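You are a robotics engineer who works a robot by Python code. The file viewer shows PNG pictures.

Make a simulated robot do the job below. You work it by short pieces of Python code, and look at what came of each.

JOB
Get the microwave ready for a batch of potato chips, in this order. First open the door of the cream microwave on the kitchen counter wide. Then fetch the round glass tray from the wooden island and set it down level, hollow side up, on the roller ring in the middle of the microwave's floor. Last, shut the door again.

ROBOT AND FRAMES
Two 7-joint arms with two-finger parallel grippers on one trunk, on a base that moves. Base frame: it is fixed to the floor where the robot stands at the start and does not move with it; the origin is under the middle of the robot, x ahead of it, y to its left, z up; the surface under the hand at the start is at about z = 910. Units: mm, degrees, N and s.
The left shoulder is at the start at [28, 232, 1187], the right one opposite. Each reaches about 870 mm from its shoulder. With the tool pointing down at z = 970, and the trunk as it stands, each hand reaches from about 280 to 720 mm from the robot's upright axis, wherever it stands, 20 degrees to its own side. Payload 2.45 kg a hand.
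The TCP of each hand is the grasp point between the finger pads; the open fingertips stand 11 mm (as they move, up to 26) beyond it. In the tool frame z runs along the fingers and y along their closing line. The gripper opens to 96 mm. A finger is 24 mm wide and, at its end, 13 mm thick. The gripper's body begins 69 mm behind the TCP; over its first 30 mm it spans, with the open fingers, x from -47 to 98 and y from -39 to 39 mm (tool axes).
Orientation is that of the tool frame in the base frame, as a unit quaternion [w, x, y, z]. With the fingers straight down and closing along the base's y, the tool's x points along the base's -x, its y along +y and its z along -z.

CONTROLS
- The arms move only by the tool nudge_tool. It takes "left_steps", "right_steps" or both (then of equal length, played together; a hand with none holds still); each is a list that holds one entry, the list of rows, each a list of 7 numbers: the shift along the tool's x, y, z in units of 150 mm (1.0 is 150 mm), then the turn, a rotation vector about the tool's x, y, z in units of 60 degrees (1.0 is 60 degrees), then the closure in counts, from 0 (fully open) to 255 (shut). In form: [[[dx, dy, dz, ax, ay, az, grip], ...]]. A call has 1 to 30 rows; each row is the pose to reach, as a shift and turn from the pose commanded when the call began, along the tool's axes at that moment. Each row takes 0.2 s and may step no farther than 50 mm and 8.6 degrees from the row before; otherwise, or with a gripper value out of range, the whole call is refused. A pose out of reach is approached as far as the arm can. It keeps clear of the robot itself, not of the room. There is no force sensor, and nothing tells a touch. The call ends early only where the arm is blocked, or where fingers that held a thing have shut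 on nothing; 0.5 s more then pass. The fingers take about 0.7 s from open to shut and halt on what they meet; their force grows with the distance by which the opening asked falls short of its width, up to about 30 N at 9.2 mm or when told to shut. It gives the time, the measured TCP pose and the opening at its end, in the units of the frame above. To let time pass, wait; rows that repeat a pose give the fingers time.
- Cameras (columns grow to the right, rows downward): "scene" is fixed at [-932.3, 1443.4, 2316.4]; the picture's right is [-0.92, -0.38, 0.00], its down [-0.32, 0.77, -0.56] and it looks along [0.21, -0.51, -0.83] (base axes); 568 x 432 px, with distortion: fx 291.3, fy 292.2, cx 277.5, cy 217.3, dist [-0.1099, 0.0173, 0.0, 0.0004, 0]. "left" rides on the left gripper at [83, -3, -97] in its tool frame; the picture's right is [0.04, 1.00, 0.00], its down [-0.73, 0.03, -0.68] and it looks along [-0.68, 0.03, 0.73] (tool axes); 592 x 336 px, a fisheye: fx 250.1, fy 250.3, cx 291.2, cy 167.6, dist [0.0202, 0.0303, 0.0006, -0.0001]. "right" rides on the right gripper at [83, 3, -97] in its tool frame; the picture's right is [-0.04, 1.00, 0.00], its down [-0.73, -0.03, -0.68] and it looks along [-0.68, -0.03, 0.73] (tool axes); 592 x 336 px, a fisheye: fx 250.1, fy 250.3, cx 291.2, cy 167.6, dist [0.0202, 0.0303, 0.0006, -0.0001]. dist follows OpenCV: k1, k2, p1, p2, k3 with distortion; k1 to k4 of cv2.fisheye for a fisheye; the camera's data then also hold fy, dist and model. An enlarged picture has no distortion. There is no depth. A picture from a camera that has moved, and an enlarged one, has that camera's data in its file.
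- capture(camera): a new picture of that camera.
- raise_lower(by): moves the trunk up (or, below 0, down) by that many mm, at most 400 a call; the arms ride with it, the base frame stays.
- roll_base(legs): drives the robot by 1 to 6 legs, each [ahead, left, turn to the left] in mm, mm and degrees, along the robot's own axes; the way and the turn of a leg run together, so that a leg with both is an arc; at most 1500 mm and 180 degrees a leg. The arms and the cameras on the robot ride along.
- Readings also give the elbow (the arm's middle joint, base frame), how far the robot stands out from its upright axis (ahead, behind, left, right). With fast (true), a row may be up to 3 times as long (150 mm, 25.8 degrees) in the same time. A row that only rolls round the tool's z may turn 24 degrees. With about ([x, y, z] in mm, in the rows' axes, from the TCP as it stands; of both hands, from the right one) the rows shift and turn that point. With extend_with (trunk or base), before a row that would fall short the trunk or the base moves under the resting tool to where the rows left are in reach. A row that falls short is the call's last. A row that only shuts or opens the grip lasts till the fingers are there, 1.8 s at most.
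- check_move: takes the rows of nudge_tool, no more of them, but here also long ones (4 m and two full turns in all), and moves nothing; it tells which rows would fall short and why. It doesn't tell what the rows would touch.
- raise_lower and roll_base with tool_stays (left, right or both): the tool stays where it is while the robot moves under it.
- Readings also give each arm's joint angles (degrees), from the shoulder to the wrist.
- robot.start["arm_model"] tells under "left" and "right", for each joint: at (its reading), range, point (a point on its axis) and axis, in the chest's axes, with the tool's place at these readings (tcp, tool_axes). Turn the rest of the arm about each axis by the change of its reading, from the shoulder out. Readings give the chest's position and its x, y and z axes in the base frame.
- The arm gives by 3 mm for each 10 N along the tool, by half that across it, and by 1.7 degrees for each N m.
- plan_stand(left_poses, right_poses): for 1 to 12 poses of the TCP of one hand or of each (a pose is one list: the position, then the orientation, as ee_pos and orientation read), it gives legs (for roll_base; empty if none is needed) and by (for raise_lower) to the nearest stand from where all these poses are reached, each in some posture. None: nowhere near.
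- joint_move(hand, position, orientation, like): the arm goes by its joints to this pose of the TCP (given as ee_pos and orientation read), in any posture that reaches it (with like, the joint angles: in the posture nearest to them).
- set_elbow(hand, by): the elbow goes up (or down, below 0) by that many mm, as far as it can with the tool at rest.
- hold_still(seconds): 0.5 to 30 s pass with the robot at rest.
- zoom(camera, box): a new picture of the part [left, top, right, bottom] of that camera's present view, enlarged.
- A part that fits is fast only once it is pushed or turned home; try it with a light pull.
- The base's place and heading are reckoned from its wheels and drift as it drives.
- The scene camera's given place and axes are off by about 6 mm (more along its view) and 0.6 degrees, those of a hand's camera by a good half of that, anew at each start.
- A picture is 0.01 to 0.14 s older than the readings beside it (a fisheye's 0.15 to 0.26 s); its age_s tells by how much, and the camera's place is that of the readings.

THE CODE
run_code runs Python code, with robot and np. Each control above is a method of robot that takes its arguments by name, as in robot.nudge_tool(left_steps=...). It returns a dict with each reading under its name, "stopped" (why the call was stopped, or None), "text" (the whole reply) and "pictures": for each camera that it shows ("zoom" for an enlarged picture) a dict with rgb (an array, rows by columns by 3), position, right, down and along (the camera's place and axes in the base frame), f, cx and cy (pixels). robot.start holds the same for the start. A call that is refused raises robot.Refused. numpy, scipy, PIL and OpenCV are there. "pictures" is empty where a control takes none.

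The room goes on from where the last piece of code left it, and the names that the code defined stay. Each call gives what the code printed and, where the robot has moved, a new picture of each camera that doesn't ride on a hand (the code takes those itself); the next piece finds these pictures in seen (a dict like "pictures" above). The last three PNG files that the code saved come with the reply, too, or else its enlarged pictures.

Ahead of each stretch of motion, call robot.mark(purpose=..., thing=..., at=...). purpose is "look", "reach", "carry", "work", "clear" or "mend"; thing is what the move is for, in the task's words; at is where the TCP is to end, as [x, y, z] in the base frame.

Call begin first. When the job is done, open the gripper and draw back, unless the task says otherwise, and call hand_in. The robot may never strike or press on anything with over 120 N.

Request:
begin()

```text
The code runs in /workdir/runs/start0.
time: 0.0
left_ee_pos: [492.8, 171.7, 1225.6]
left_orientation: [-0.001, -0.001, 1.0, -0.001]
left_grip_width: 95.8
left_joint angles: [110.9, 33.2, -75.4, 85.7, 105.2, -115.2, 58.0]
left_elbow: [313.5, 395.5, 1290.6]
right_ee_pos: [487.3, -188.5, 1288.2]
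right_orientation: [-0.001, 0.0, 1.0, 0.0]
right_grip_width: 95.8
right_joint angles: [124.4, 32.7, -86.2, 78.1, -66.1, 115.2, -128.2]
right_elbow: [284.3, -392.3, 1353.3]
trunk travel left (down, up): [-355.0, 212.0]
robot x, y, heading: [2.0, -4.6, -0.1]
stands out: [546.0, 278.0, 472.0, 464.0]
chest position: [12.9, -1.2, 1185.2]
chest axes: [[0.9991, 0.0, -0.0426], [0.0, 1.0, 0.0001], [0.0426, -0.0001, 0.9991]]
at 0 s; pictures: scene
```

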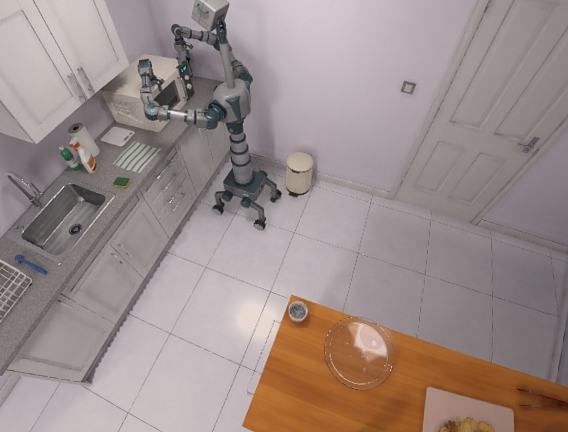

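```python
from PIL import Image
import cv2, json
print(robot.start.keys())
print(robot.start['arm_model'])
def save(p,name,scale=1):
    im=Image.fromarray(np.asarray(p['rgb']).astype(np.uint8))
    if scale!=1: im=im.resize((int(im.width*scale),int(im.height*scale)),Image.LANCZOS)
    im.save(name)
z=robot.zoom(camera='scene',box=[85,20,245,150]); print(z['text']); z0=z['pictures']['zoom']; save(z0,'z0.png')
print({k:v for k,v in z0.items() if k!='rgb'})
l=robot.capture(camera='left')['pictures']['left']; save(l,'l.png',2)
r=robot.capture(camera='right')['pictures']['right']; save(r,'r.png',2)
print({k:v for k,v in l.items() if k!='rgb'})
print({k:v for k,v in r.items() if k!='rgb'})
```

```text
dict_keys(['stopped', 'text', 'time', 'left_ee_pos', 'left_orientation', 'left_grip_width', 'left_joint angles', 'left_elbow', 'right_ee_pos', 'right_orientation', 'right_grip_width', 'right_joint angles', 'right_elbow', 'trunk travel left (down, up)', 'robot x, y, heading', 'stands out', 'chest position', 'chest axes', 'pictures', 'arm_model'])
{'left': {'at': [110.94, 33.18, -75.38, 85.71, 105.18, -115.24, 57.96], 'range': [[-66.0, 170.0], [-23.0, 147.0], [-147.0, 147.0], [2.0, 144.0], [-164.0, 164.0], [-115.0, 115.0], [-172.0, 172.0]], 'point': [[14.7, 161.5, 1.1], [14.7, 232.5, 1.1], [95.1, 288.8, 32.3], [294.8, 395.7, 117.9], [364.2, 336.4, 171.6], [463.2, 171.2, 268.2], [465.6, 171.2, 213.2]], 'axis': [[0.0, -1.0, 0.0001], [-0.3615, 0.0001, 0.9324], [-0.7803, -0.5473, -0.3026], [0.4787, -0.2114, -0.8522], [-0.4597, 0.7666, -0.4483], [-0.8473, -0.5298, -0.0372], [-0.0446, 0.0012, 0.999]], 'slides': [False, False, False, False, False, False, False], 'tcp': [472.4, 171.0, 61.8], 'tool_axes': [[-0.999, 0.0008, -0.0446], [0.0009, 1.0, -0.0012], [0.0446, -0.0012, -0.999]]}, 'right':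 {'at': [124.42, 32.71, -86.25, 78.14, -66.1, 115.21, -128.24], 'range': [[-66.0, 170.0], [-23.0, 147.0], [-147.0, 147.0], [2.0, 144.0], [-164.0, 164.0], [-115.0, 115.0], [-172.0, 172.0]], 'point': [[14.7, -161.3, 1.1], [14.7, -232.3, 1.1], [86.0, -288.0, 50.4], [264.6, -392.3, 176.4], [337.4, -341.5, 234.1], [453.7, -188.5, 331.3], [456.2, -188.5, 276.4]], 'axis': [[0.0, -1.0, 0.0001], [0.5688, 0.0, -0.8225], [0.692, -0.5404, 0.4786], [-0.5967, -0.0551, 0.8006], [0.5398, 0.7106, 0.4512], [-0.7846, 0.619, -0.0362], [0.046, -0.0001, -0.9989]], 'slides': [False, False, False, False, False, False, False], 'tcp': [463.2, -188.5, 124.9], 'tool_axes': [[-0.9989, 0.0, -0.046], [0.0, 1.0, -0.0001], [0.046, -0.0001, -0.9989]]}}
2.87 times; it has an f, cx and cy of its own
{'position': array([-932.3, 1443.4, 2316.4]), 'right': array([-0.924 , -0.3824,  0.    ]), 'down': array([-0.3178,  0.7679, -0.5562]), 'along': array([ 0.2127, -0.5139, -0.8311]), 'f': 836.2, 'cx': 638.4, 'cy': 627.8, 'age_s': 0.075}
{'position': array([ 409.3,  169.7, 1322.6]), 'right': array([-0.0393,  0.9992, -0.0016]), 'down': array([0.7356, 0.0301, 0.6767]), 'along': array([ 0.6762,  0.0254, -0.7362]), 'f': 250.1, 'cx': 291.2, 'cy': 167.6, 'fy': 250.3, 'dist': array([ 0.0202,  0.0303,  0.0006, -0.0001]), 'model': 'fisheye', 'age_s': 0.198}
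{'position': array([ 404.4, -185. , 1385.7]), 'right': array([4.030e-02, 9.992e-01, 1.000e-04]), 'down': array([ 0.7345, -0.0297,  0.6779]), 'along': array([ 0.6774, -0.0274, -0.7351]), 'f': 250.1, 'cx': 291.2, 'cy': 167.6, 'fy': 250.3, 'dist': array([ 0.0202,  0.0303,  0.0006, -0.0001]), 'model': 'fisheye', 'age_s': 0.211}
at 0 s; pictures: z0.png, l.png, r.png
```

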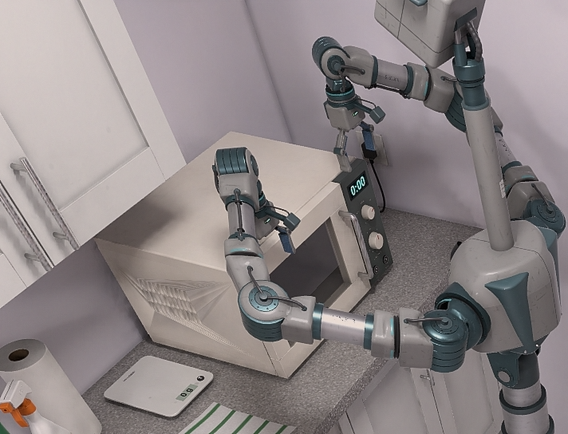

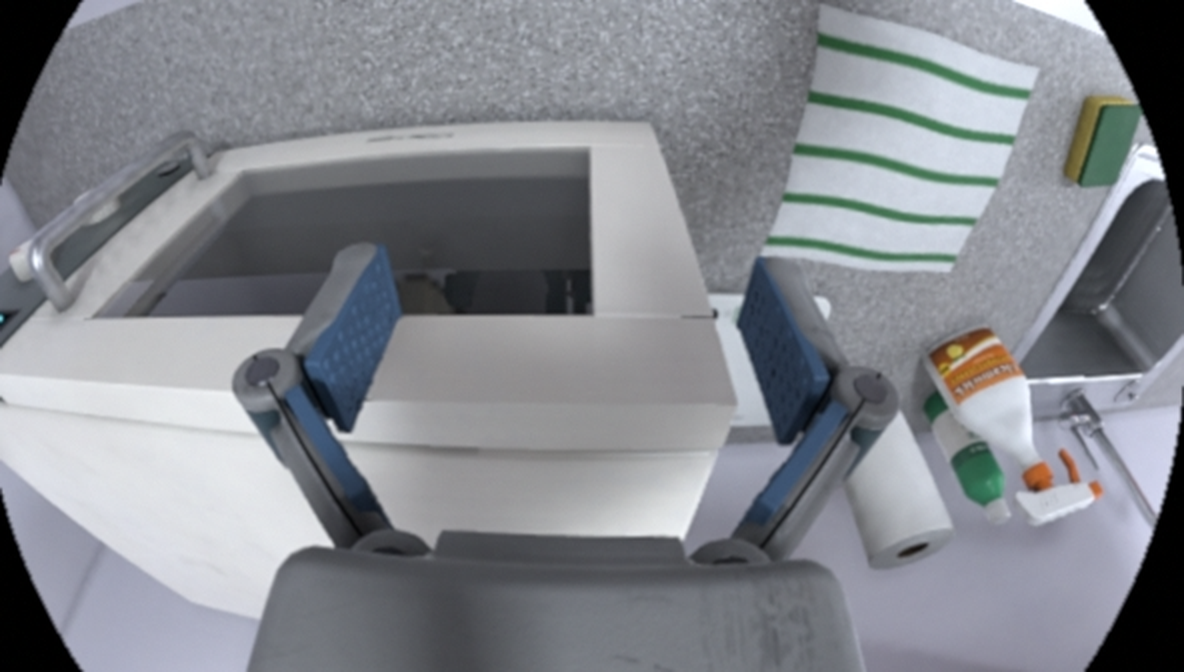

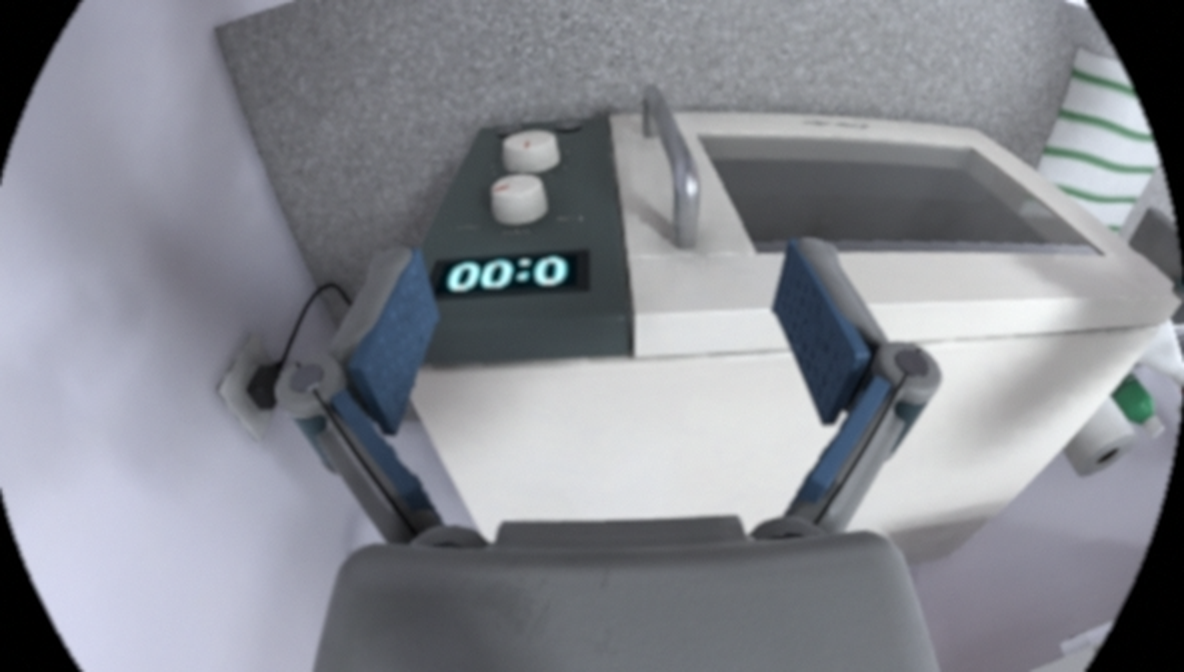

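```python
from scipy.spatial.transform import Rotation as Rot
S0=robot.start['pictures']['scene']
print({k:v for k,v in S0.items() if k!='rgb'})
def ray(p,u,v):
    K=np.array([[p['f'],0,p['cx']],[0,p.get('fy',p['f']),p['cy']],[0,0,1.]])
    pt=np.array([[[u,v]]],float)
    if p.get('model')=='fisheye':
        # own inversion
        xd=(u-p['cx'])/p['f']; yd=(v-p['cy'])/p['fy']; td=np.hypot(xd,yd); k=p['dist']; t=td
        for i in range(30):
            f=t*(1+k[0]*t**2+k[1]*t**4+k[2]*t**6+k[3]*t**8)-td
            t-=f/(1+3*k[0]*t**2+5*k[1]*t**4+7*k[2]*t**6+9*k[3]*t**8)
        c=np.array([np.sin(t)*xd/max(td,1e-9),np.sin(t)*yd/max(td,1e-9),np.cos(t)])
    else:
        if 'dist' in p: x,y=cv2.undistortPoints(pt,K,np.array(p['dist'],float))[0,0]
        else: x,y=(u-p['cx'])/p['f'],(v-p['cy'])/p['f']
        c=np.array([x,y,1.])
    d=c[0]*np.array(p['right'])+c[1]*np.array(p['down'])+c[2]*np.array(p['along'])
    return np.array(p['position'],float),d/np.linalg.norm(d)
def proj(p,X):
    X=np.atleast_2d(np.array(X,float))-np.array(p['position'])
    c=np.stack([X@np.array(p['right']),X@np.array(p['down']),X@np.array(p['along'])],1)
    fy=p.get('fy',p['f'])
    if p.get('model')=='fisheye':
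        rr=np.hypot(c[:,0],c[:,1]); t=np.arctan2(rr,c[:,2]); k=p['dist']
        td=t*(1+k[0]*t**2+k[1]*t**4+k[2]*t**6+k[3]*t**8)
        x=td*c[:,0]/rr; y=td*c[:,1]/rr
    else:
        x=c[:,0]/c[:,2]; y=c[:,1]/c[:,2]
        if 'dist' in p:
            k1,k2,p1,p2,k3=p['dist']; r2=x*x+y*y; g=1+k1*r2+k2*r2**2+k3*r2**3
            x,y=x*g+2*p1*x*y+p2*(r2+2*x*x), y*g+p1*(r2+2*y*y)+2*p2*x*y
    return np.stack([p['f']*x+p['cx'],fy*y+p['cy']],1)
def onplane(p,u,v,val,ax=2):
    o,d=ray(p,u,v); return o+d*(val-o[ax])/d[ax]
def tri(*obs):
    A=np.zeros((3,3)); b=np.zeros(3); R=[ray(*o) for o in obs]
    for o,d in R:
        M=np.eye(3)-np.outer(d,d); A+=M; b+=M@o
    X=np.linalg.solve(A,b)
    return X.round(1),[round(float(np.linalg.norm(np.cross(X-o,d))),1) for o,d in R]
np.set_printoptions(suppress=True,precision=3)
L0,R0=l,r
h=lambda x,y:((x+.5)/2-.5,(y+.5)/2-.5)
print('handle top base',tri((L0,*h(62,303)),(R0,*h(686,243))))
print('handle bot base',tri((L0,*h(204,174)),(R0,*h(649,134))))
print('window bot right',tri((L0,*h(243,170)),(R0,*h(697,135))))
print('window bot left',tri((L0,*h(590,148)),(R0,*h(974,148))))
print('window top right',tri((L0,*h(88,318)),(R0,*h(757,253))))
print('window top left',tri((L0,*h(593,316)),(R0,*h(1103,254))))
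print('door bot left',tri((L0,*h(651,123)),(R0,*h(978,130)),(z0,288,379)))
print('door top left',tri((L0,*h(736,403)),(R0,*h(1180,301))))
z=robot.zoom(camera='scene',box=[300,300,420,400]); z1=z['pictures']['zoom']; save(z1,'z1.png',2)
z=robot.zoom(camera='scene',box=[140,55,210,115]); z2=z['pictures']['zoom']; save(z2,'z2.png',2)
save(S0,'s.png',2.5)
```

```text
{'position': array([-932.3, 1443.4, 2316.4]), 'right': array([-0.924 , -0.3824,  0.    ]), 'down': array([-0.3178,  0.7679, -0.5562]), 'along': array([ 0.2127, -0.5139, -0.8311]), 'f': 291.3, 'cx': 277.5, 'cy': 217.3, 'fy': 292.2, 'dist': array([-0.1099,  0.0173,  0.    ,  0.0004,  0.    ]), 'model': 'radial', 'age_s': 0.075}
handle top base (array([ 545.1, -136.1, 1161.3]), [1.1, 1.1])
handle bot base (array([ 545.5, -137.1,  992.8]), [0.6, 0.6])
window bot right (array([546.6, -96.9, 991.1]), [0.8, 0.8])
window bot left (array([536. , 179. , 996.9]), [0.8, 0.8])
window top right (array([ 545.8,  -99.2, 1172. ]), [0.2, 0.2])
window top left (array([ 538.4,  178.6, 1170.6]), [0.3, 0.3])
door bot left (array([531.1, 229. , 930.5]), [4.9, 9.0, 12.9])
door top left (array([ 541.4,  229. , 1215.4]), [2.8, 2.8])
at 0 s; pictures: z1.png, z2.png, s.png
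```

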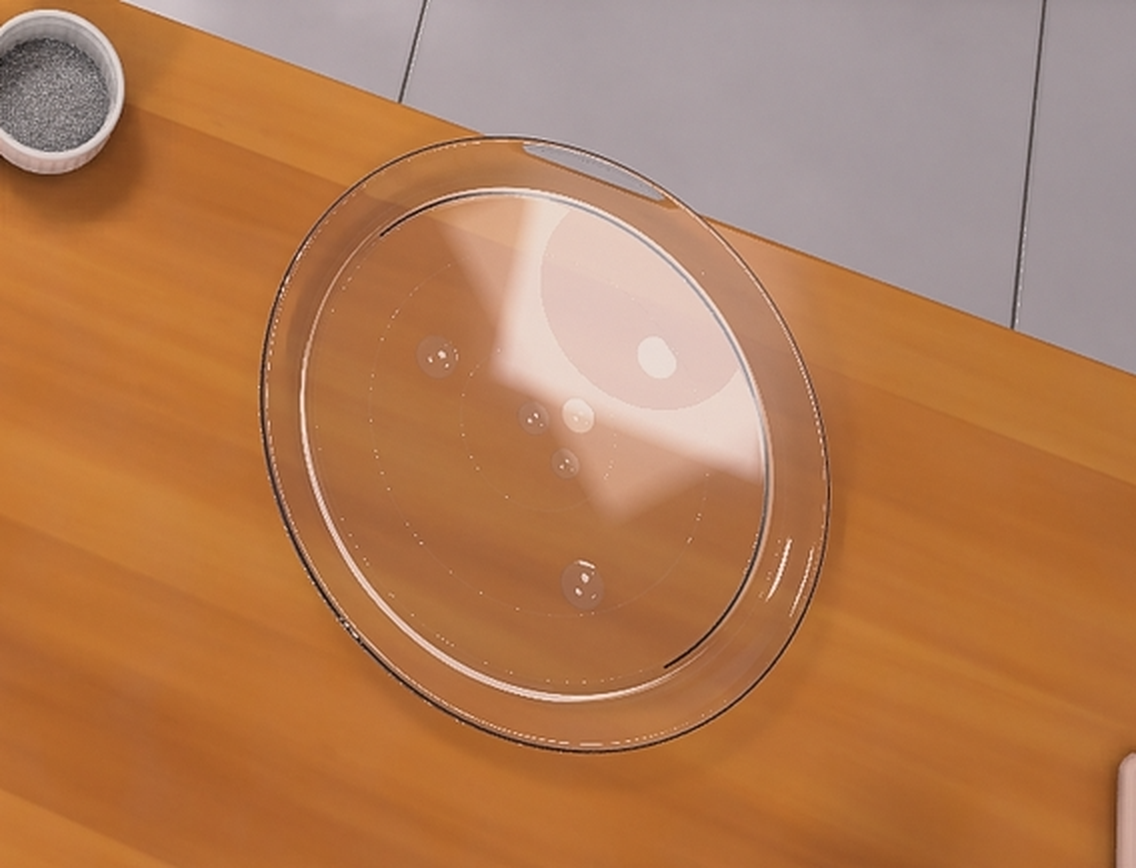

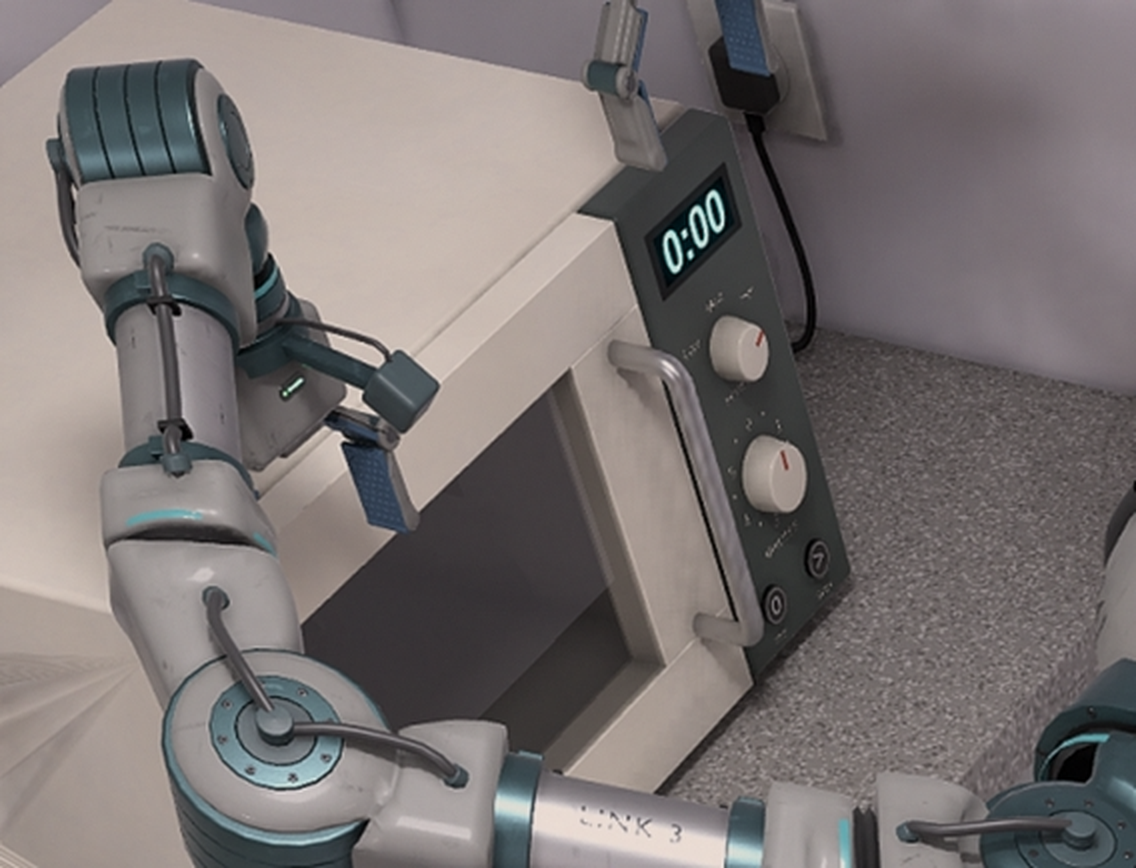

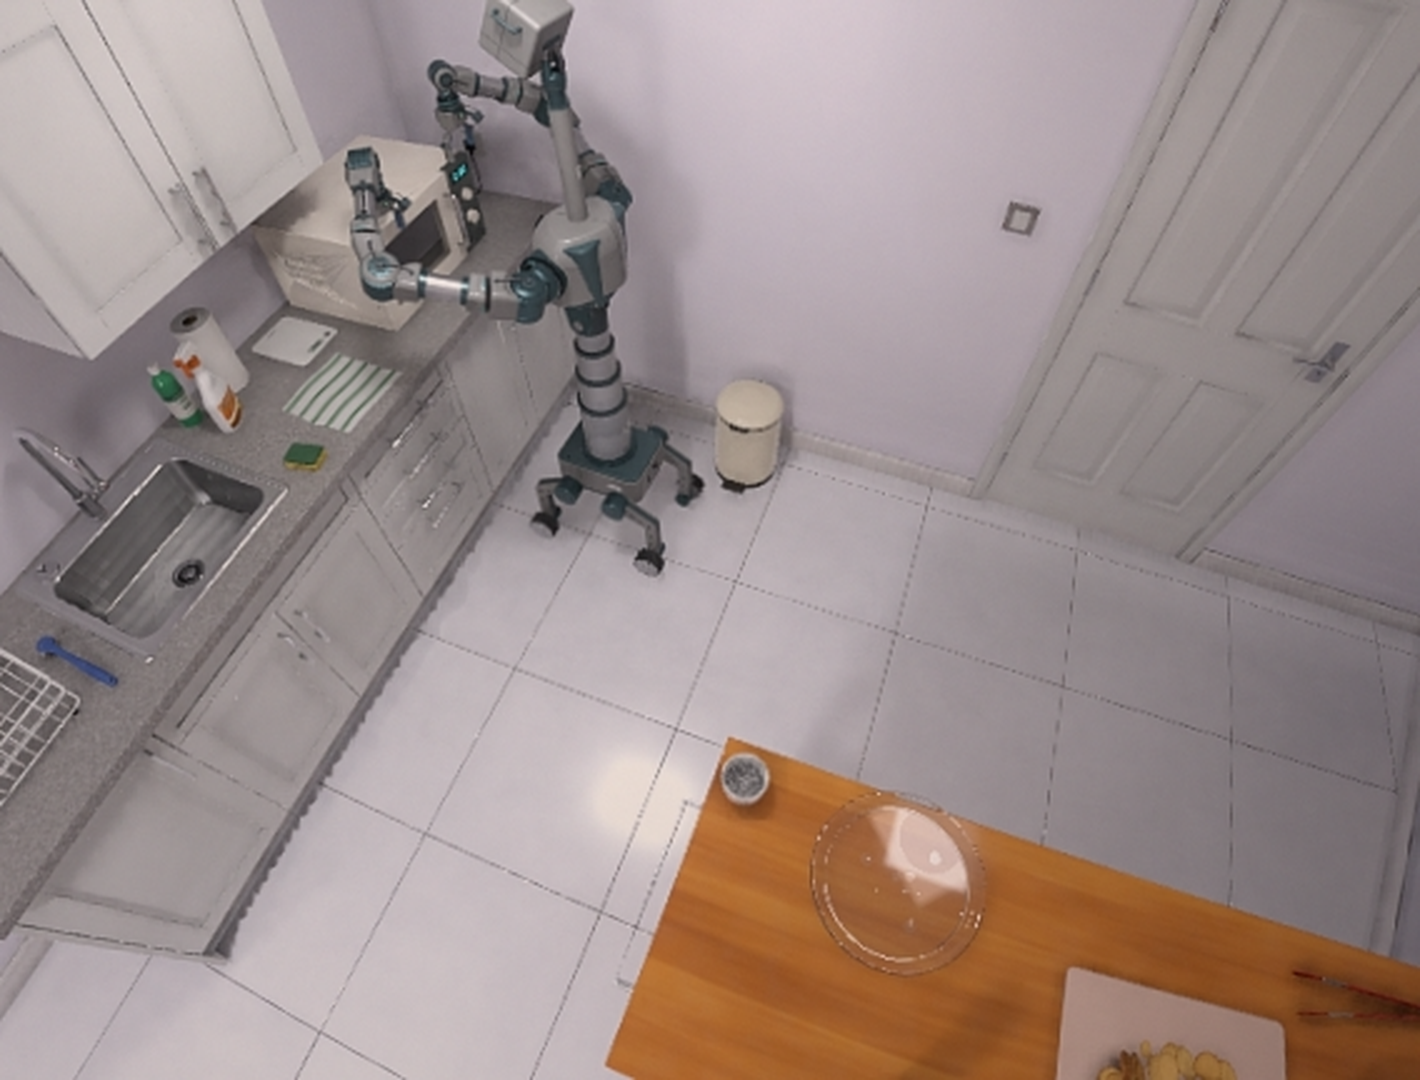

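```python
s=lambda x,y:((x+.5)/2.5-.5,(y+.5)/2.5-.5)
for n,pt,zz in [('island corner',(729,738),910),('island corner2',(607,1065),910),('island edge',(1418,965),910),('bowl',(744,780),930),
   ('wall base',(790,458),0),('wall base2',(975,498),0),('wall base3',(1400,632),0),('bin base',(745,478),0),('bin top',(750,405),300),('bin pedal',(732,490),10),
   ('counter edge',(440,365),910),('counter edge',(150,720),910),('counter wall',(540,203),910),('toe',(420,625),0),('wheel',(545,528),30),('wheel',(650,565),30),('wheel',(695,490),30),('towelbar',(686,802),800),('towelbar',(619,982),800)]:
    print(n,onplane(S0,*s(*pt),zz))
pts=[(505,135),(360,180),(280,290),(260,400),(290,535),(350,630),(460,718),(590,752),(720,712),(800,620),(831,490),(800,350),(700,215),(600,155)]
from scipy.optimize import least_squares
def circ(P):
    P=np.array(P)[:,:2]
    f=lambda x:np.hypot(*(P-x[:2]).T)-x[2]
    r=least_squares(f,[*P.mean(0),100]); return r.x,np.abs(r.fun).max()
for zz in (880,910,930,960):
    print(zz,circ([onplane(z1,*h(*p),zz) for p in pts]))
zr=robot.zoom(camera='right',box=[230,30,420,190])['pictures']['zoom']; save(zr,'zr.png',2)
zl=robot.zoom(camera='left',box=[0,50,160,210])['pictures']['zoom']; save(zl,'zl.png',2)
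zl2=robot.zoom(camera='left',box=[260,40,420,250])['pictures']['zoom']; save(zl2,'zl2.png',2)
```

```text
island corner [-812.437  974.733  910.   ]
island corner2 [-831.205 1574.794  910.   ]
island edge [-2178.641   928.477   910.   ]
bowl [-870.36  1047.731  930.   ]
wall base [-542.874 -538.614    0.   ]
wall base2 [-1307.304  -632.266     0.   ]
wall base3 [-3054.835  -664.34      0.   ]
bin base [-406.304 -366.117    0.   ]
bin top [-368.307 -476.118  300.   ]
bin pedal [-381.663 -280.436   10.   ]
counter edge [331.832 285.801 910.   ]
counter edge [ 327.732 1432.971  910.   ]
counter wall [ 484.302 -552.072  910.   ]
toe [444.693 716.453   0.   ]
wheel [213.395 181.587  30.   ]
wheel [-230.391  179.055   30.   ]
wheel [-250.473 -209.145   30.   ]
towelbar [-770.595 1098.496  800.   ]
towelbar [-785.697 1453.595  800.   ]
880 (array([-1202.718,  1100.554,   163.846]), np.float64(0.7267137065836948))
910 (array([-1197.07 ,  1107.714,   160.424]), np.float64(0.7115358929418676))
930 (array([-1193.305,  1112.488,   158.142]), np.float64(0.701417350768196))
960 (array([-1187.657,  1119.649,   154.72 ]), np.float64(0.6862395373112236))
at 0 s; pictures: zr.png, zl.png, zl2.png
```

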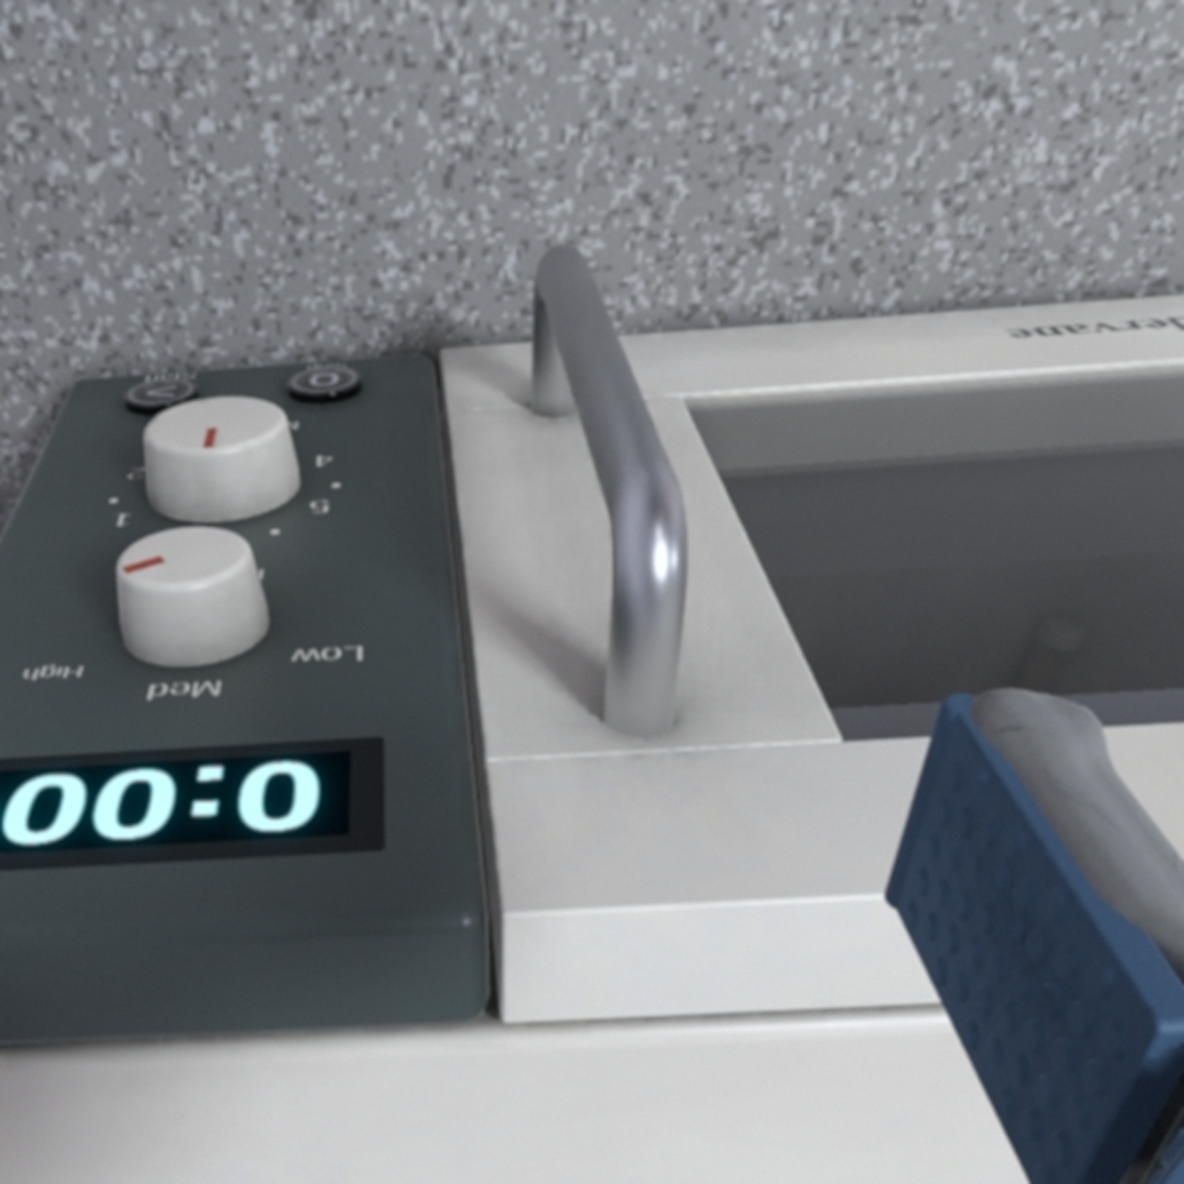

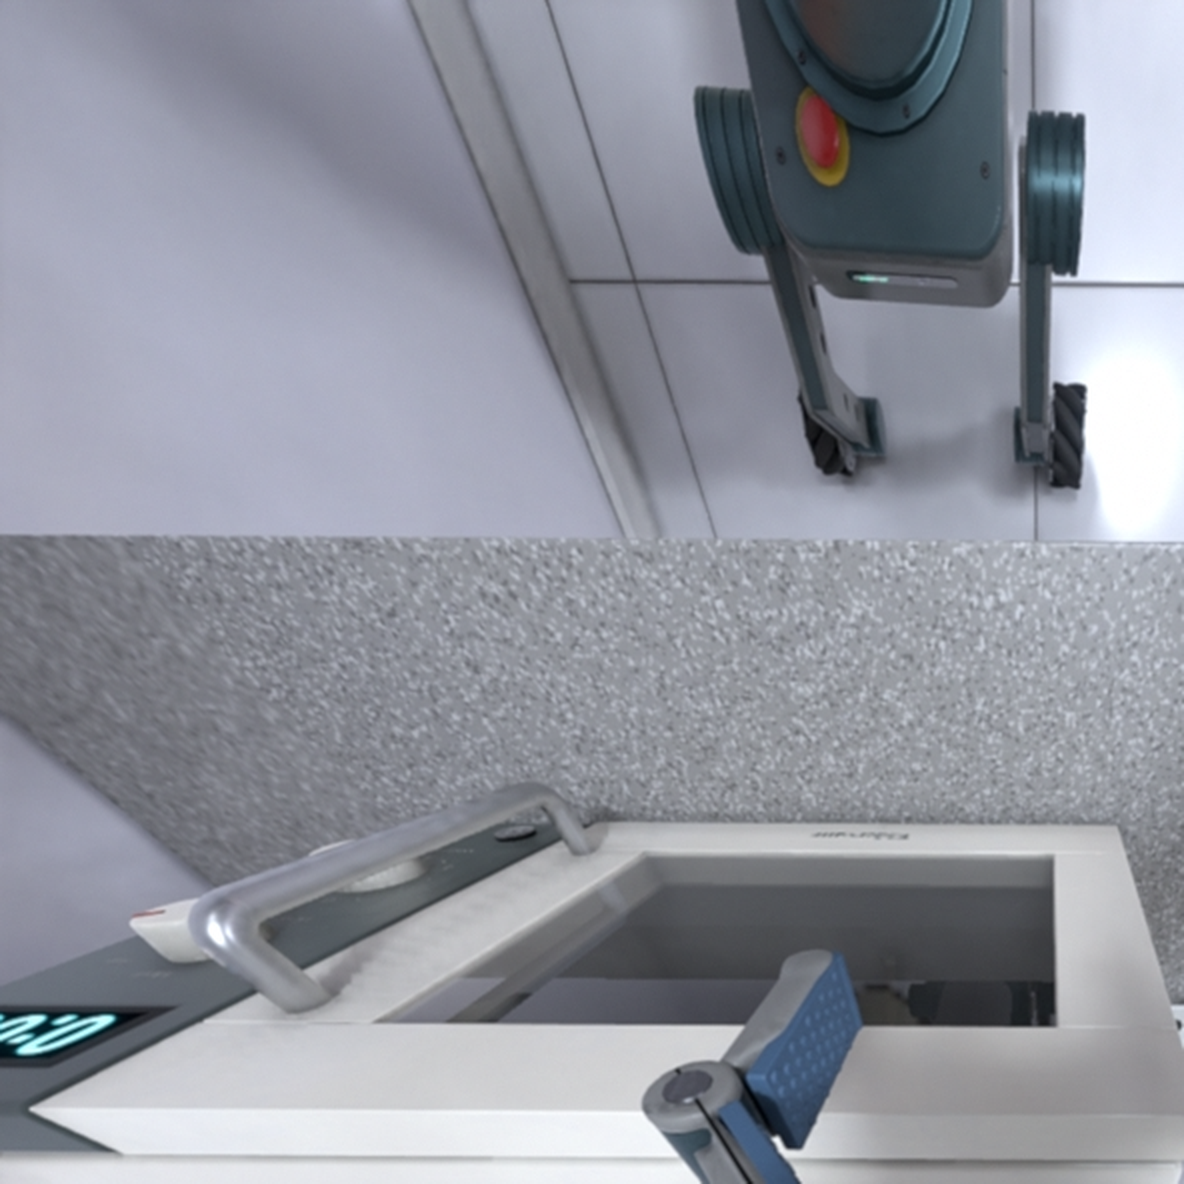

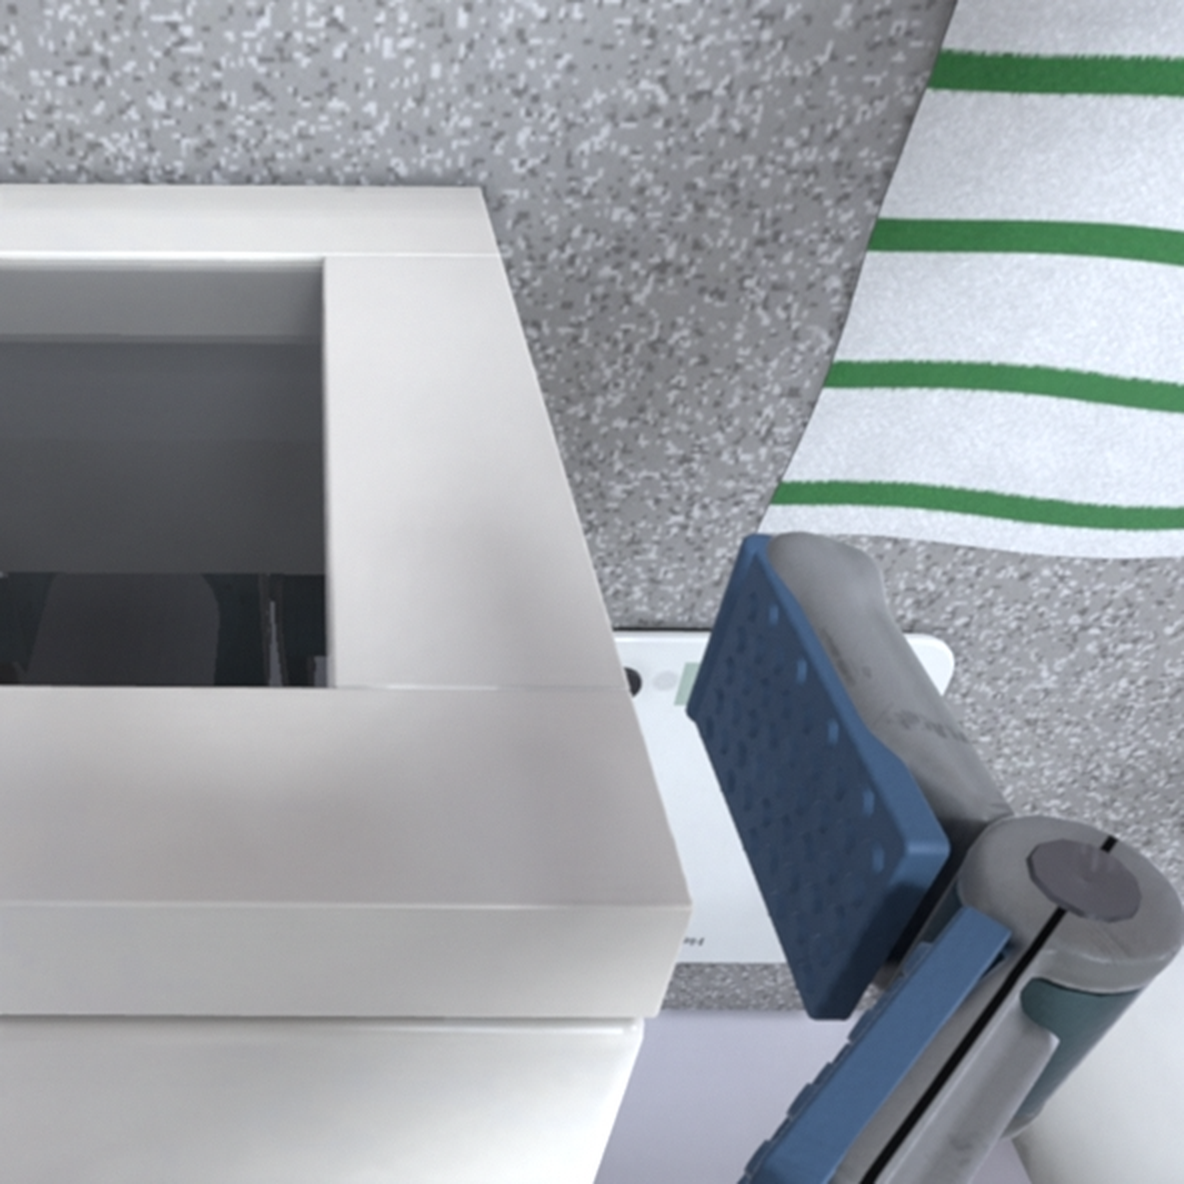

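```python
print('door top right front',tri((zr,*h(502,912)),(zl,*h(30,1109))), tri((zr,*h(502,912)),(zl,*h(30,1109)),(z2,*h(612,222))))
print('door top right back',tri((zr,*h(504,1022)),(zl,*h(122,1153))))
print('door bot right front',tri((zr,*h(441,350)),(zl,*h(597,822))),tri((zr,*h(441,350)),(zl,*h(597,822)),(z2,*h(752,686))))
print('win bot right',tri((zr,*h(683,398)),(zl,*h(645,852))))
print('win top right',tri((zr,*h(843,741)),(zl,*h(372,1023))))
print('handle top bend',tri((zr,*h(648,530)),(zl,*h(222,925))),tri((zr,*h(648,530)),(zl,*h(222,925)),(z2,*h(676,370))))
print('handle bot bend',tri((zr,*h(560,268)),(zl,*h(535,795))),tri((zr,*h(560,268)),(zl,*h(535,795)),(z2,*h(750,630))))
for zz in (1215,1220,1225):
  print('top left front',onplane(zl2,*h(690,907),zz),'back',onplane(zl2,*h(657,1017),zz),'front mid',onplane(zl2,*h(0,903),zz),'body',onplane(zl2,*h(642,1024),zz))
zr2=robot.zoom(camera='right',box=[440,30,592,200])['pictures']['zoom']; save(zr2,'zr2.png',2)
print('counter edge',onplane(zl,*h(0,536),910),onplane(zl,*h(1184,543),910))
print('wall',onplane(R0,*h(217,30),910),onplane(R0,*h(300,260),910))
print('mw right',onplane(R0,*h(482,128),935))
```

```text
door top right front (array([ 549.2, -167.5, 1216.4]), [0.1, 0.1]) (array([ 544.7, -170.7, 1215.3]), [5.1, 5.6, 10.3])
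door top right back (array([ 574.2, -166.5, 1217.1]), [0.3, 0.3])
door bot right front (array([ 547.8, -165.7,  936.7]), [0.4, 0.4]) (array([ 545.5, -171.3,  926.9]), [8.2, 5.1, 11.8])
win bot right (array([546.8, -97.5, 990.8]), [0.2, 0.2])
win top right (array([ 547.2,  -99. , 1171. ]), [0.3, 0.3])
handle top bend (array([ 511.4, -137.5, 1156.4]), [0.9, 0.9]) (array([ 507. , -142.1, 1153.6]), [6.3, 6.6, 12.1])
handle bot bend (array([ 508.5, -136.8, 1002.4]), [0.8, 0.8]) (array([ 505.9, -141.5,  993.8]), [6.8, 6.0, 10.9])
top left front [ 538.509  228.296 1215.   ] back [ 564.9    229.972 1215.   ] front mid [ 541.595  132.56  1215.   ] body [ 566.853  228.097 1215.   ]
top left front [ 532.505  225.573 1220.   ] back [ 557.669  227.171 1220.   ] front mid [ 535.447  134.286 1220.   ] body [ 559.532  225.384 1220.   ]
top left front [ 526.501  222.85  1225.   ] back [ 550.439  224.37  1225.   ] front mid [ 529.3    136.012 1225.   ] body [ 552.211  222.67  1225.   ]
counter edge [ 406.713 -445.846  910.   ] [382.308 249.182 910.   ]
wall [ 412.519 -551.782  910.   ] [ 699.837 -551.19   910.   ]
mw right [ 553.335 -285.035  935.   ]
at 0 s; pictures: zr2.png
```

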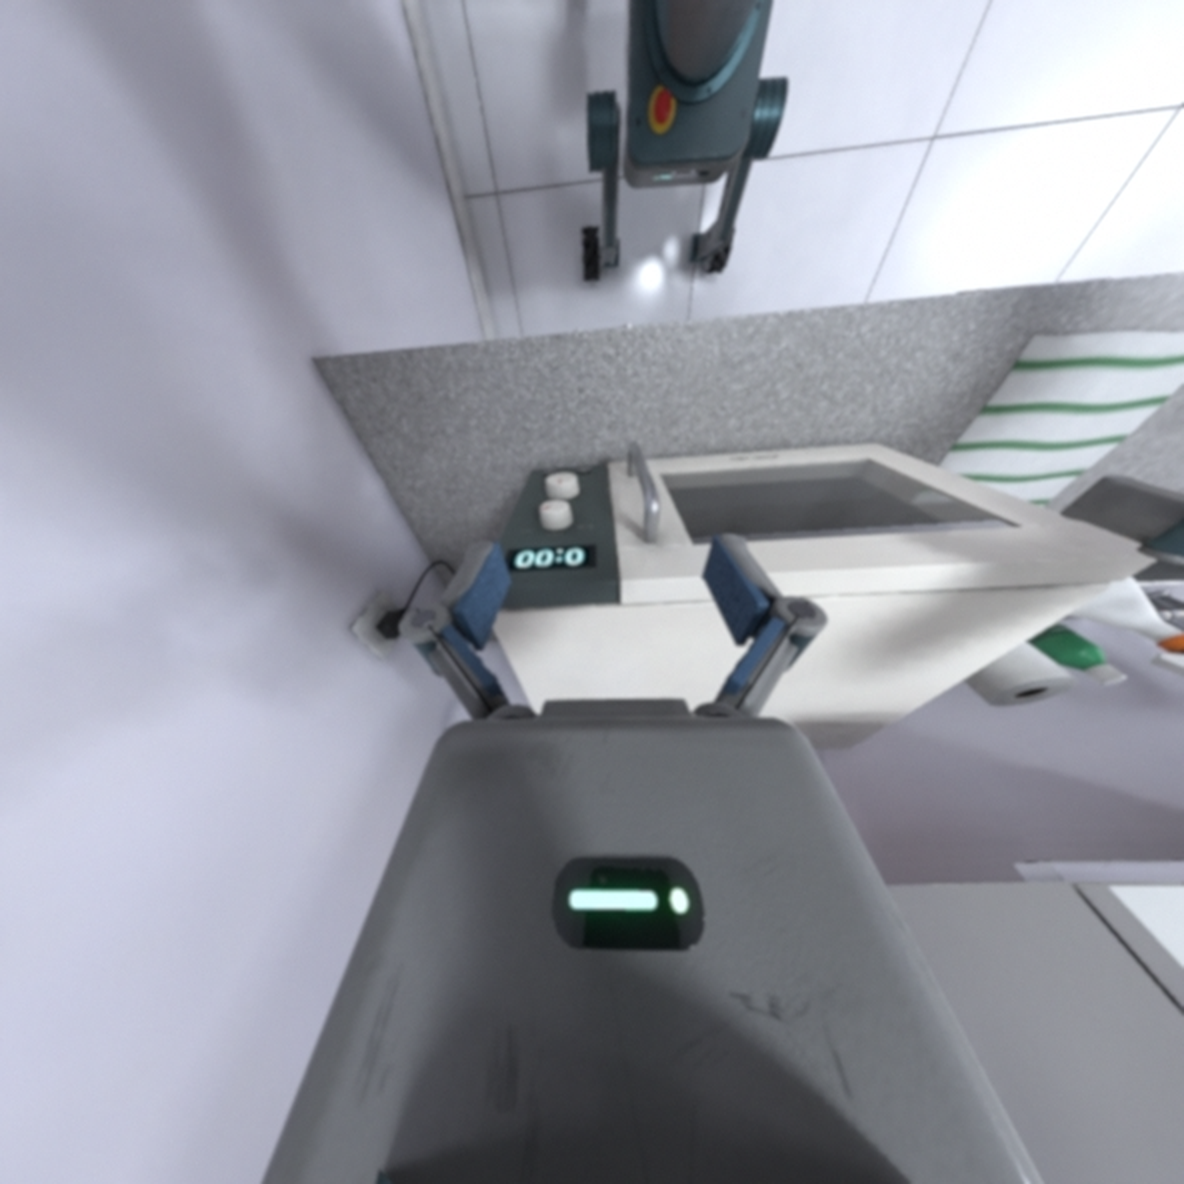

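```python
AM=robot.start['arm_model']
def q2R(q): return Rot.from_quat([q[1],q[2],q[3],q[0]])
def R2q(R): x,y,z,w=R.as_quat(); return [float(w),float(x),float(y),float(z)]
def Rz(a): return Rot.from_euler('z',a,degrees=True)
def axes(x=None,y=None,z=None):
    z=np.array(z,float); z/=np.linalg.norm(z)
    if x is not None:
        x=np.array(x,float); x-=z*(x@z); x/=np.linalg.norm(x); y=np.cross(z,x)
    else:
        y=np.array(y,float); y-=z*(y@z); y/=np.linalg.norm(y); x=np.cross(y,z)
    return Rot.from_matrix(np.stack([x,y,z],1))
def fk(hand,q):
    m=AM[hand]; R=np.eye(3); t=np.zeros(3); P=[]
    for i in range(7):
        p=np.array(m['point'][i]); a=np.array(m['axis'][i]); a=a/np.linalg.norm(a)
        P.append(R@p+t)
        Ri=Rot.from_rotvec(a*np.radians(q[i]-m['at'][i])).as_matrix()
        t=R@(p-Ri@p)+t; R=R@Ri
    return R@np.array(m['tcp'])+t, R@np.array(m['tool_axes']).T, np.array(P)
def ik(hand,p,R,q0,chest,w=0.02):
    cp,cR=chest; pl=cR.T@(np.array(p)-cp); Rl=cR.T@R.as_matrix()
    rg=np.array(AM[hand]['range']); q0=np.clip(q0,rg[:,0]+.1,rg[:,1]-.1)
    def f(q):
        a,b,_=fk(hand,q)
        return np.r_[a-pl,3*np.degrees(Rot.from_matrix(b@Rl.T).as_rotvec()),w*(q-q0)]
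    r=least_squares(f,q0,bounds=(rg[:,0],rg[:,1]))
    P=fk(hand,r.x)[2]
    return r.x,np.linalg.norm(r.fun[:6]),(cR@P.T).T+cp
ST=dict(robot.start); CMD={}; GRIP={'left':0,'right':0}
def pose(hand): return np.array(ST[hand+'_ee_pos'],float),q2R(ST[hand+'_orientation'])
def chest(): return np.array(ST['chest position']),np.array(ST['chest axes']).T
def sync(*hs):
    for k in hs or ('left','right'): CMD[k]=pose(k)
def upd(r,show=True):
    ST.update({k:v for k,v in r.items() if k!='pictures'})
    if show: print(r['text'])
    return r
sync()
def rows(hand,path,base=None):
    p0,R0_=base or CMD[hand]
    return [[*map(float,R0_.inv().apply(p-p0)/150),*map(float,np.degrees((R0_.inv()*R).as_rotvec())/60),float(g)] for p,R,g in path]
from scipy.interpolate import CubicSpline, PchipInterpolator
def dense(start,wps,g0,N=400,t=None):
    P=np.array([start[0]]+[np.array(w[0],float) for w in wps]); Rs=[start[1]]+[w[1] for w in wps]; G=[g0]+[w[2] for w in wps]
    Q=np.array([r.as_quat() for r in Rs])
    for i in range(1,len(Q)):
        if Q[i]@Q[i-1]<0: Q[i]*=-1
    if t is None:
        d=[max(np.linalg.norm(P[i+1]-P[i])/50,np.degrees((Rs[i].inv()*Rs[i+1]).magnitude())/8.6,1e-3) for i in range(len(wps))]
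        t=np.r_[0,np.cumsum(d)]
    t=np.array(t,float)/t[-1]; u=np.linspace(0,1,N)
    return PchipInterpolator(t,P)(u),Rot.from_quat(PchipInterpolator(t,Q)(u)),np.interp(u,t,G)
def timeit(Ds,v=35,w=7,ease=2.0):
    c=0
    for P,R,G in Ds:
        c=np.maximum(c,np.maximum(np.linalg.norm(np.diff(P,axis=0),axis=1)/v,np.degrees((R[:-1].inv()*R[1:]).magnitude())/w))
    S=np.r_[0,np.cumsum(c+1e-9)]; n=1
    while True:
        k=np.arange(n)+.5; sp=np.minimum(1,np.minimum(k+.3,n-k+.3)/ease)
        if sp.sum()>=S[-1]: break
        n+=1
    ss=np.cumsum(sp)/sp.sum()*S[-1]; idx=np.clip(np.round(np.interp(ss,S,np.arange(len(S)))).astype(int),0,len(S)-1)
    return [[(P[i],R[int(i)],round(G[i])) for i in idx] for P,R,G in Ds]
def plan(v=35,w=7,t=None,**kw):
    hs=list(kw); out=timeit([dense(CMD[k],kw[k],GRIP[k],N=1500,t=t) for k in hs],v,w)
    return dict(zip(hs,out))
def check(pl):
    r=robot.check_move(**{k+'_steps':[rows(k,p)] for k,p in pl.items()}); print(r['text']); return r
def run(pl,show=True,**kw):
    n=len(next(iter(pl.values())))
    for i in range(0,n,30):
        r=robot.nudge_tool(**{k+'_steps':[rows(k,p[i:i+30])] for k,p in pl.items()},**kw)
        for k,p in pl.items(): e=p[i:i+30][-1]; CMD[k]=(e[0],e[1]); GRIP[k]=e[2]
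        upd(r,show)
        if r['stopped']: print('STOPPED',r['stopped']); break
    for k in pl:
        p,R=pose(k); print(k,'dev',(p-CMD[k][0]).round(1),np.degrees((R*CMD[k][1].inv()).as_rotvec()).round(2))
    return r
print(chest()[1]@fk('left',ST['left_joint angles'])[0]+chest()[0])
zb=robot.zoom(camera='scene',box=[200,140,330,240])['pictures']['zoom']; save(zb,'zb.png',2)
# door opening study
ch=(chest()[0]+[-200,35,0],chest()[1])
H=np.array([552,226,0.]); B=np.array([506,-137.3,1090.])
def hR(yaw,pitch=0): return Rz(yaw)*Rot.from_euler('y',pitch,degrees=True)*axes(x=[0,0,-1],z=[1,0,0])
q=np.array(ST['left_joint angles'])
P,R,G=dense((CMD['left'][0]+[-200,35,0],CMD['left'][1]),[(B-Rz(-25).apply([90,0,0]),hR(-25),0),(B,hR(-25),0)],0,N=12)
for i in range(12):
    q,e,J=ik('left',P[i],R[i],q,ch); print(q.round(),round(e,1),J[3].round(),J[5].round())
for a in range(0,111,10):
    yaw=np.interp(a,[0,50,70,110],[-25,-58,-70,-85])
    q,e,J=ik('left',H+Rz(-a).apply(B-H),hR(yaw),q,ch); print(a,q.round(),round(e,1),J[3].round(),J[5].round())
```

```text
[ 487.623  169.847 1226.429]
[ 111.   33.  -76.   84.  105. -115.   57.] 0.0 [ 113.  428. 1291.] [ 293.  207. 1432.]
[ 108.   36.  -75.  100.   95. -102.   62.] 0.0 [ 109.  445. 1274.] [ 239.  182. 1399.]
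[104.  38. -75. 113.  80. -91.  68.] 0.0 [ 110.  452. 1254.] [ 195.  161. 1352.]
[100.  37. -78. 121.  61. -83.  74.] 0.0 [ 117.  449. 1230.] [ 165.  142. 1298.]
[ 94.  35. -81. 125.  41. -78.  80.] 0.0 [ 127.  436. 1201.] [ 152.  121. 1243.]
[ 89.  31. -85. 124.  22. -74.  83.] 0.0 [ 137.  417. 1172.] [ 152.  100. 1193.]
[ 85.  27. -88. 119.   7. -71.  86.] 0.0 [ 145.  394. 1146.] [ 163.   76. 1152.]
[ 82.  22. -90. 112.  -4. -67.  89.] 0.0 [ 152.  368. 1128.] [ 181.   51. 1121.]
[ 80.  17. -91. 104. -11. -63.  91.] 0.0 [ 157.  340. 1117.] [ 202.   26. 1101.]
[ 80.  12. -91.  96. -14. -59.  93.] 0.0 [ 161.  310. 1112.] [ 226.   -1. 1091.]
[ 80.   7. -91.  84. -14. -53.  94.] 0.0 [ 165.  276. 1115.] [ 260.  -27. 1090.]
[ 81.  -2. -90.  64. -15. -41.  97.] 0.0 [ 164.  226. 1121.] [ 319.  -50. 1090.]
0 [ 81.  -2. -90.  64. -15. -41.  97.] 0.0 [ 164.  226. 1121.] [ 319.  -50. 1090.]
10 [ 81.   8. -91.  84. -15. -45.  96.] 0.0 [ 165.  284. 1117.] [ 268.  -16. 1090.]
20 [ 80.  17. -92. 100. -16. -46.  95.] 0.0 [ 157.  339. 1116.] [ 222.   28. 1090.]
30 [ 80.  27. -93. 114. -17. -43.  95.] 0.0 [ 140.  394. 1116.] [ 184.   80. 1090.]
40 [ 79.  38. -93. 124. -20. -36.  96.] 0.0 [ 109.  453. 1117.] [ 154.  139. 1090.]
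50 [ 76.  50. -91. 131. -25. -24.  98.] 0.0 [  60.  511. 1118.] [ 135.  203. 1090.]
60 [ 65.  63. -79. 135. -30.  -7. 101.] 0.0 [  -8.  559. 1107.] [ 124.  270. 1090.]
70 [ 44.  73. -57. 133. -15.  14.  87.] 0.0 [ -75.  587. 1104.] [ 124.  339. 1090.]
80 [ 39.  82. -52. 128.  -0.  31.  74.] 0.0 [-116.  603. 1142.] [ 128.  407. 1090.]
90 [ 38.  88. -52. 119.   3.  48.  72.] 0.0 [-135.  608. 1166.] [ 144.  474. 1090.]
100 [ 39.  87. -51. 106.   0.  63.  76.] 0.0 [-131.  608. 1163.] [ 171.  539. 1090.]
110 [ 44.  81. -51.  89.  -5.  79.  81.] 0.0 [-106.  601. 1140.] [ 208.  599. 1090.]
at 0 s; pictures: zb.png
```

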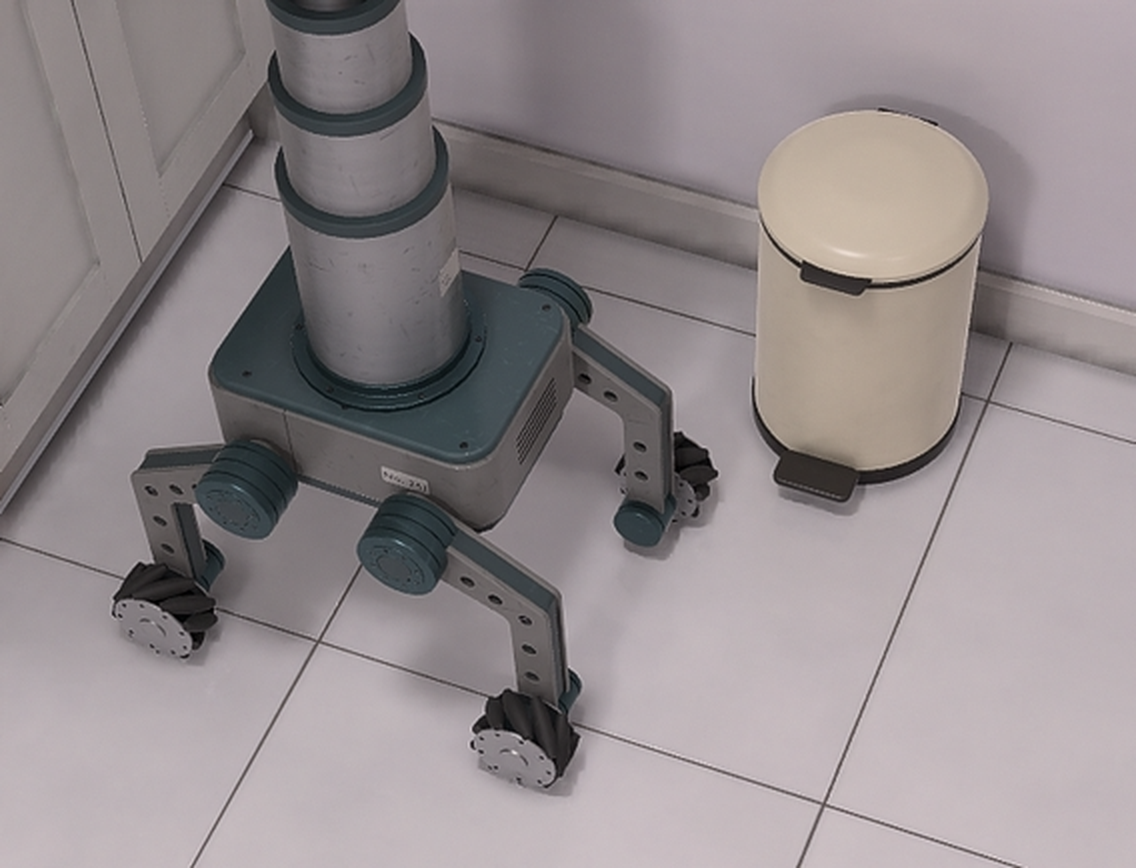

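```python
print('pedal',onplane(zb,*h(775,480),25),onplane(zb,*h(848,498),25))
print('wheel hubs L',onplane(zb,*h(152,632),50),onplane(zb,*h(513,760),50))
print('wheel R top outer',onplane(zb,*h(682,433),100),'inner',onplane(zb,*h(690,505),50))
```

```text
pedal [-346.447 -264.71    25.   ] [-434.01  -272.376   25.   ]
wheel hubs L [204.556 214.603  50.   ] [-232.158  213.372   50.   ]
wheel R top outer [-243.103 -231.602  100.   ] inner [-276.322 -175.233   50.   ]
at 0 s; pictures: none, as the robot has not moved
```

```python
pre=B-Rz(-25).apply([75,0,0])
robot.mark(purpose='reach',thing='door handle of the microwave',at=B.tolist())
r=upd(robot.roll_base(legs=[[-195,55,0]])); sync()
pl=plan(left=[(pre-Rz(-25).apply([60,0,0])+[0,0,10],hR(-23,12),60),(pre,hR(-25),100)])
print(len(pl['left'])); c=check(pl); print(c.keys())
```

```text
time: 2.2
left_ee_pos: [299.8, 227.6, 1224.6]
left_orientation: [-0.002, -0.002, 1.0, -0.001]
left_grip_width: 95.8
left_joint angles: [110.9, 33.2, -75.4, 85.6, 105.2, -115.3, 57.9]
left_elbow: [116.0, 449.4, 1292.8]
right_ee_pos: [294.9, -131.9, 1288.5]
right_orientation: [-0.001, -0.002, 1.0, 0.0]
right_grip_width: 95.8
right_joint angles: [124.4, 32.7, -86.2, 78.0, -66.1, 115.3, -128.3]
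right_elbow: [90.0, -334.5, 1349.8]
trunk travel left (down, up): [-355.0, 212.0]
robot x, y, heading: [-194.8, 55.7, 0.3]
stands out: [547.0, 312.0, 472.0, 463.0]
chest position: [-180.5, 54.9, 1186.2]
chest axes: [[0.9991, 0.0052, -0.043], [-0.0052, 1.0, 0.0001], [0.043, 0.0001, 0.9991]]
15
every row is in reach
dict_keys(['stopped', 'text', 'every row is in reach', 'pictures'])
at 2 s; pictures: scene
```

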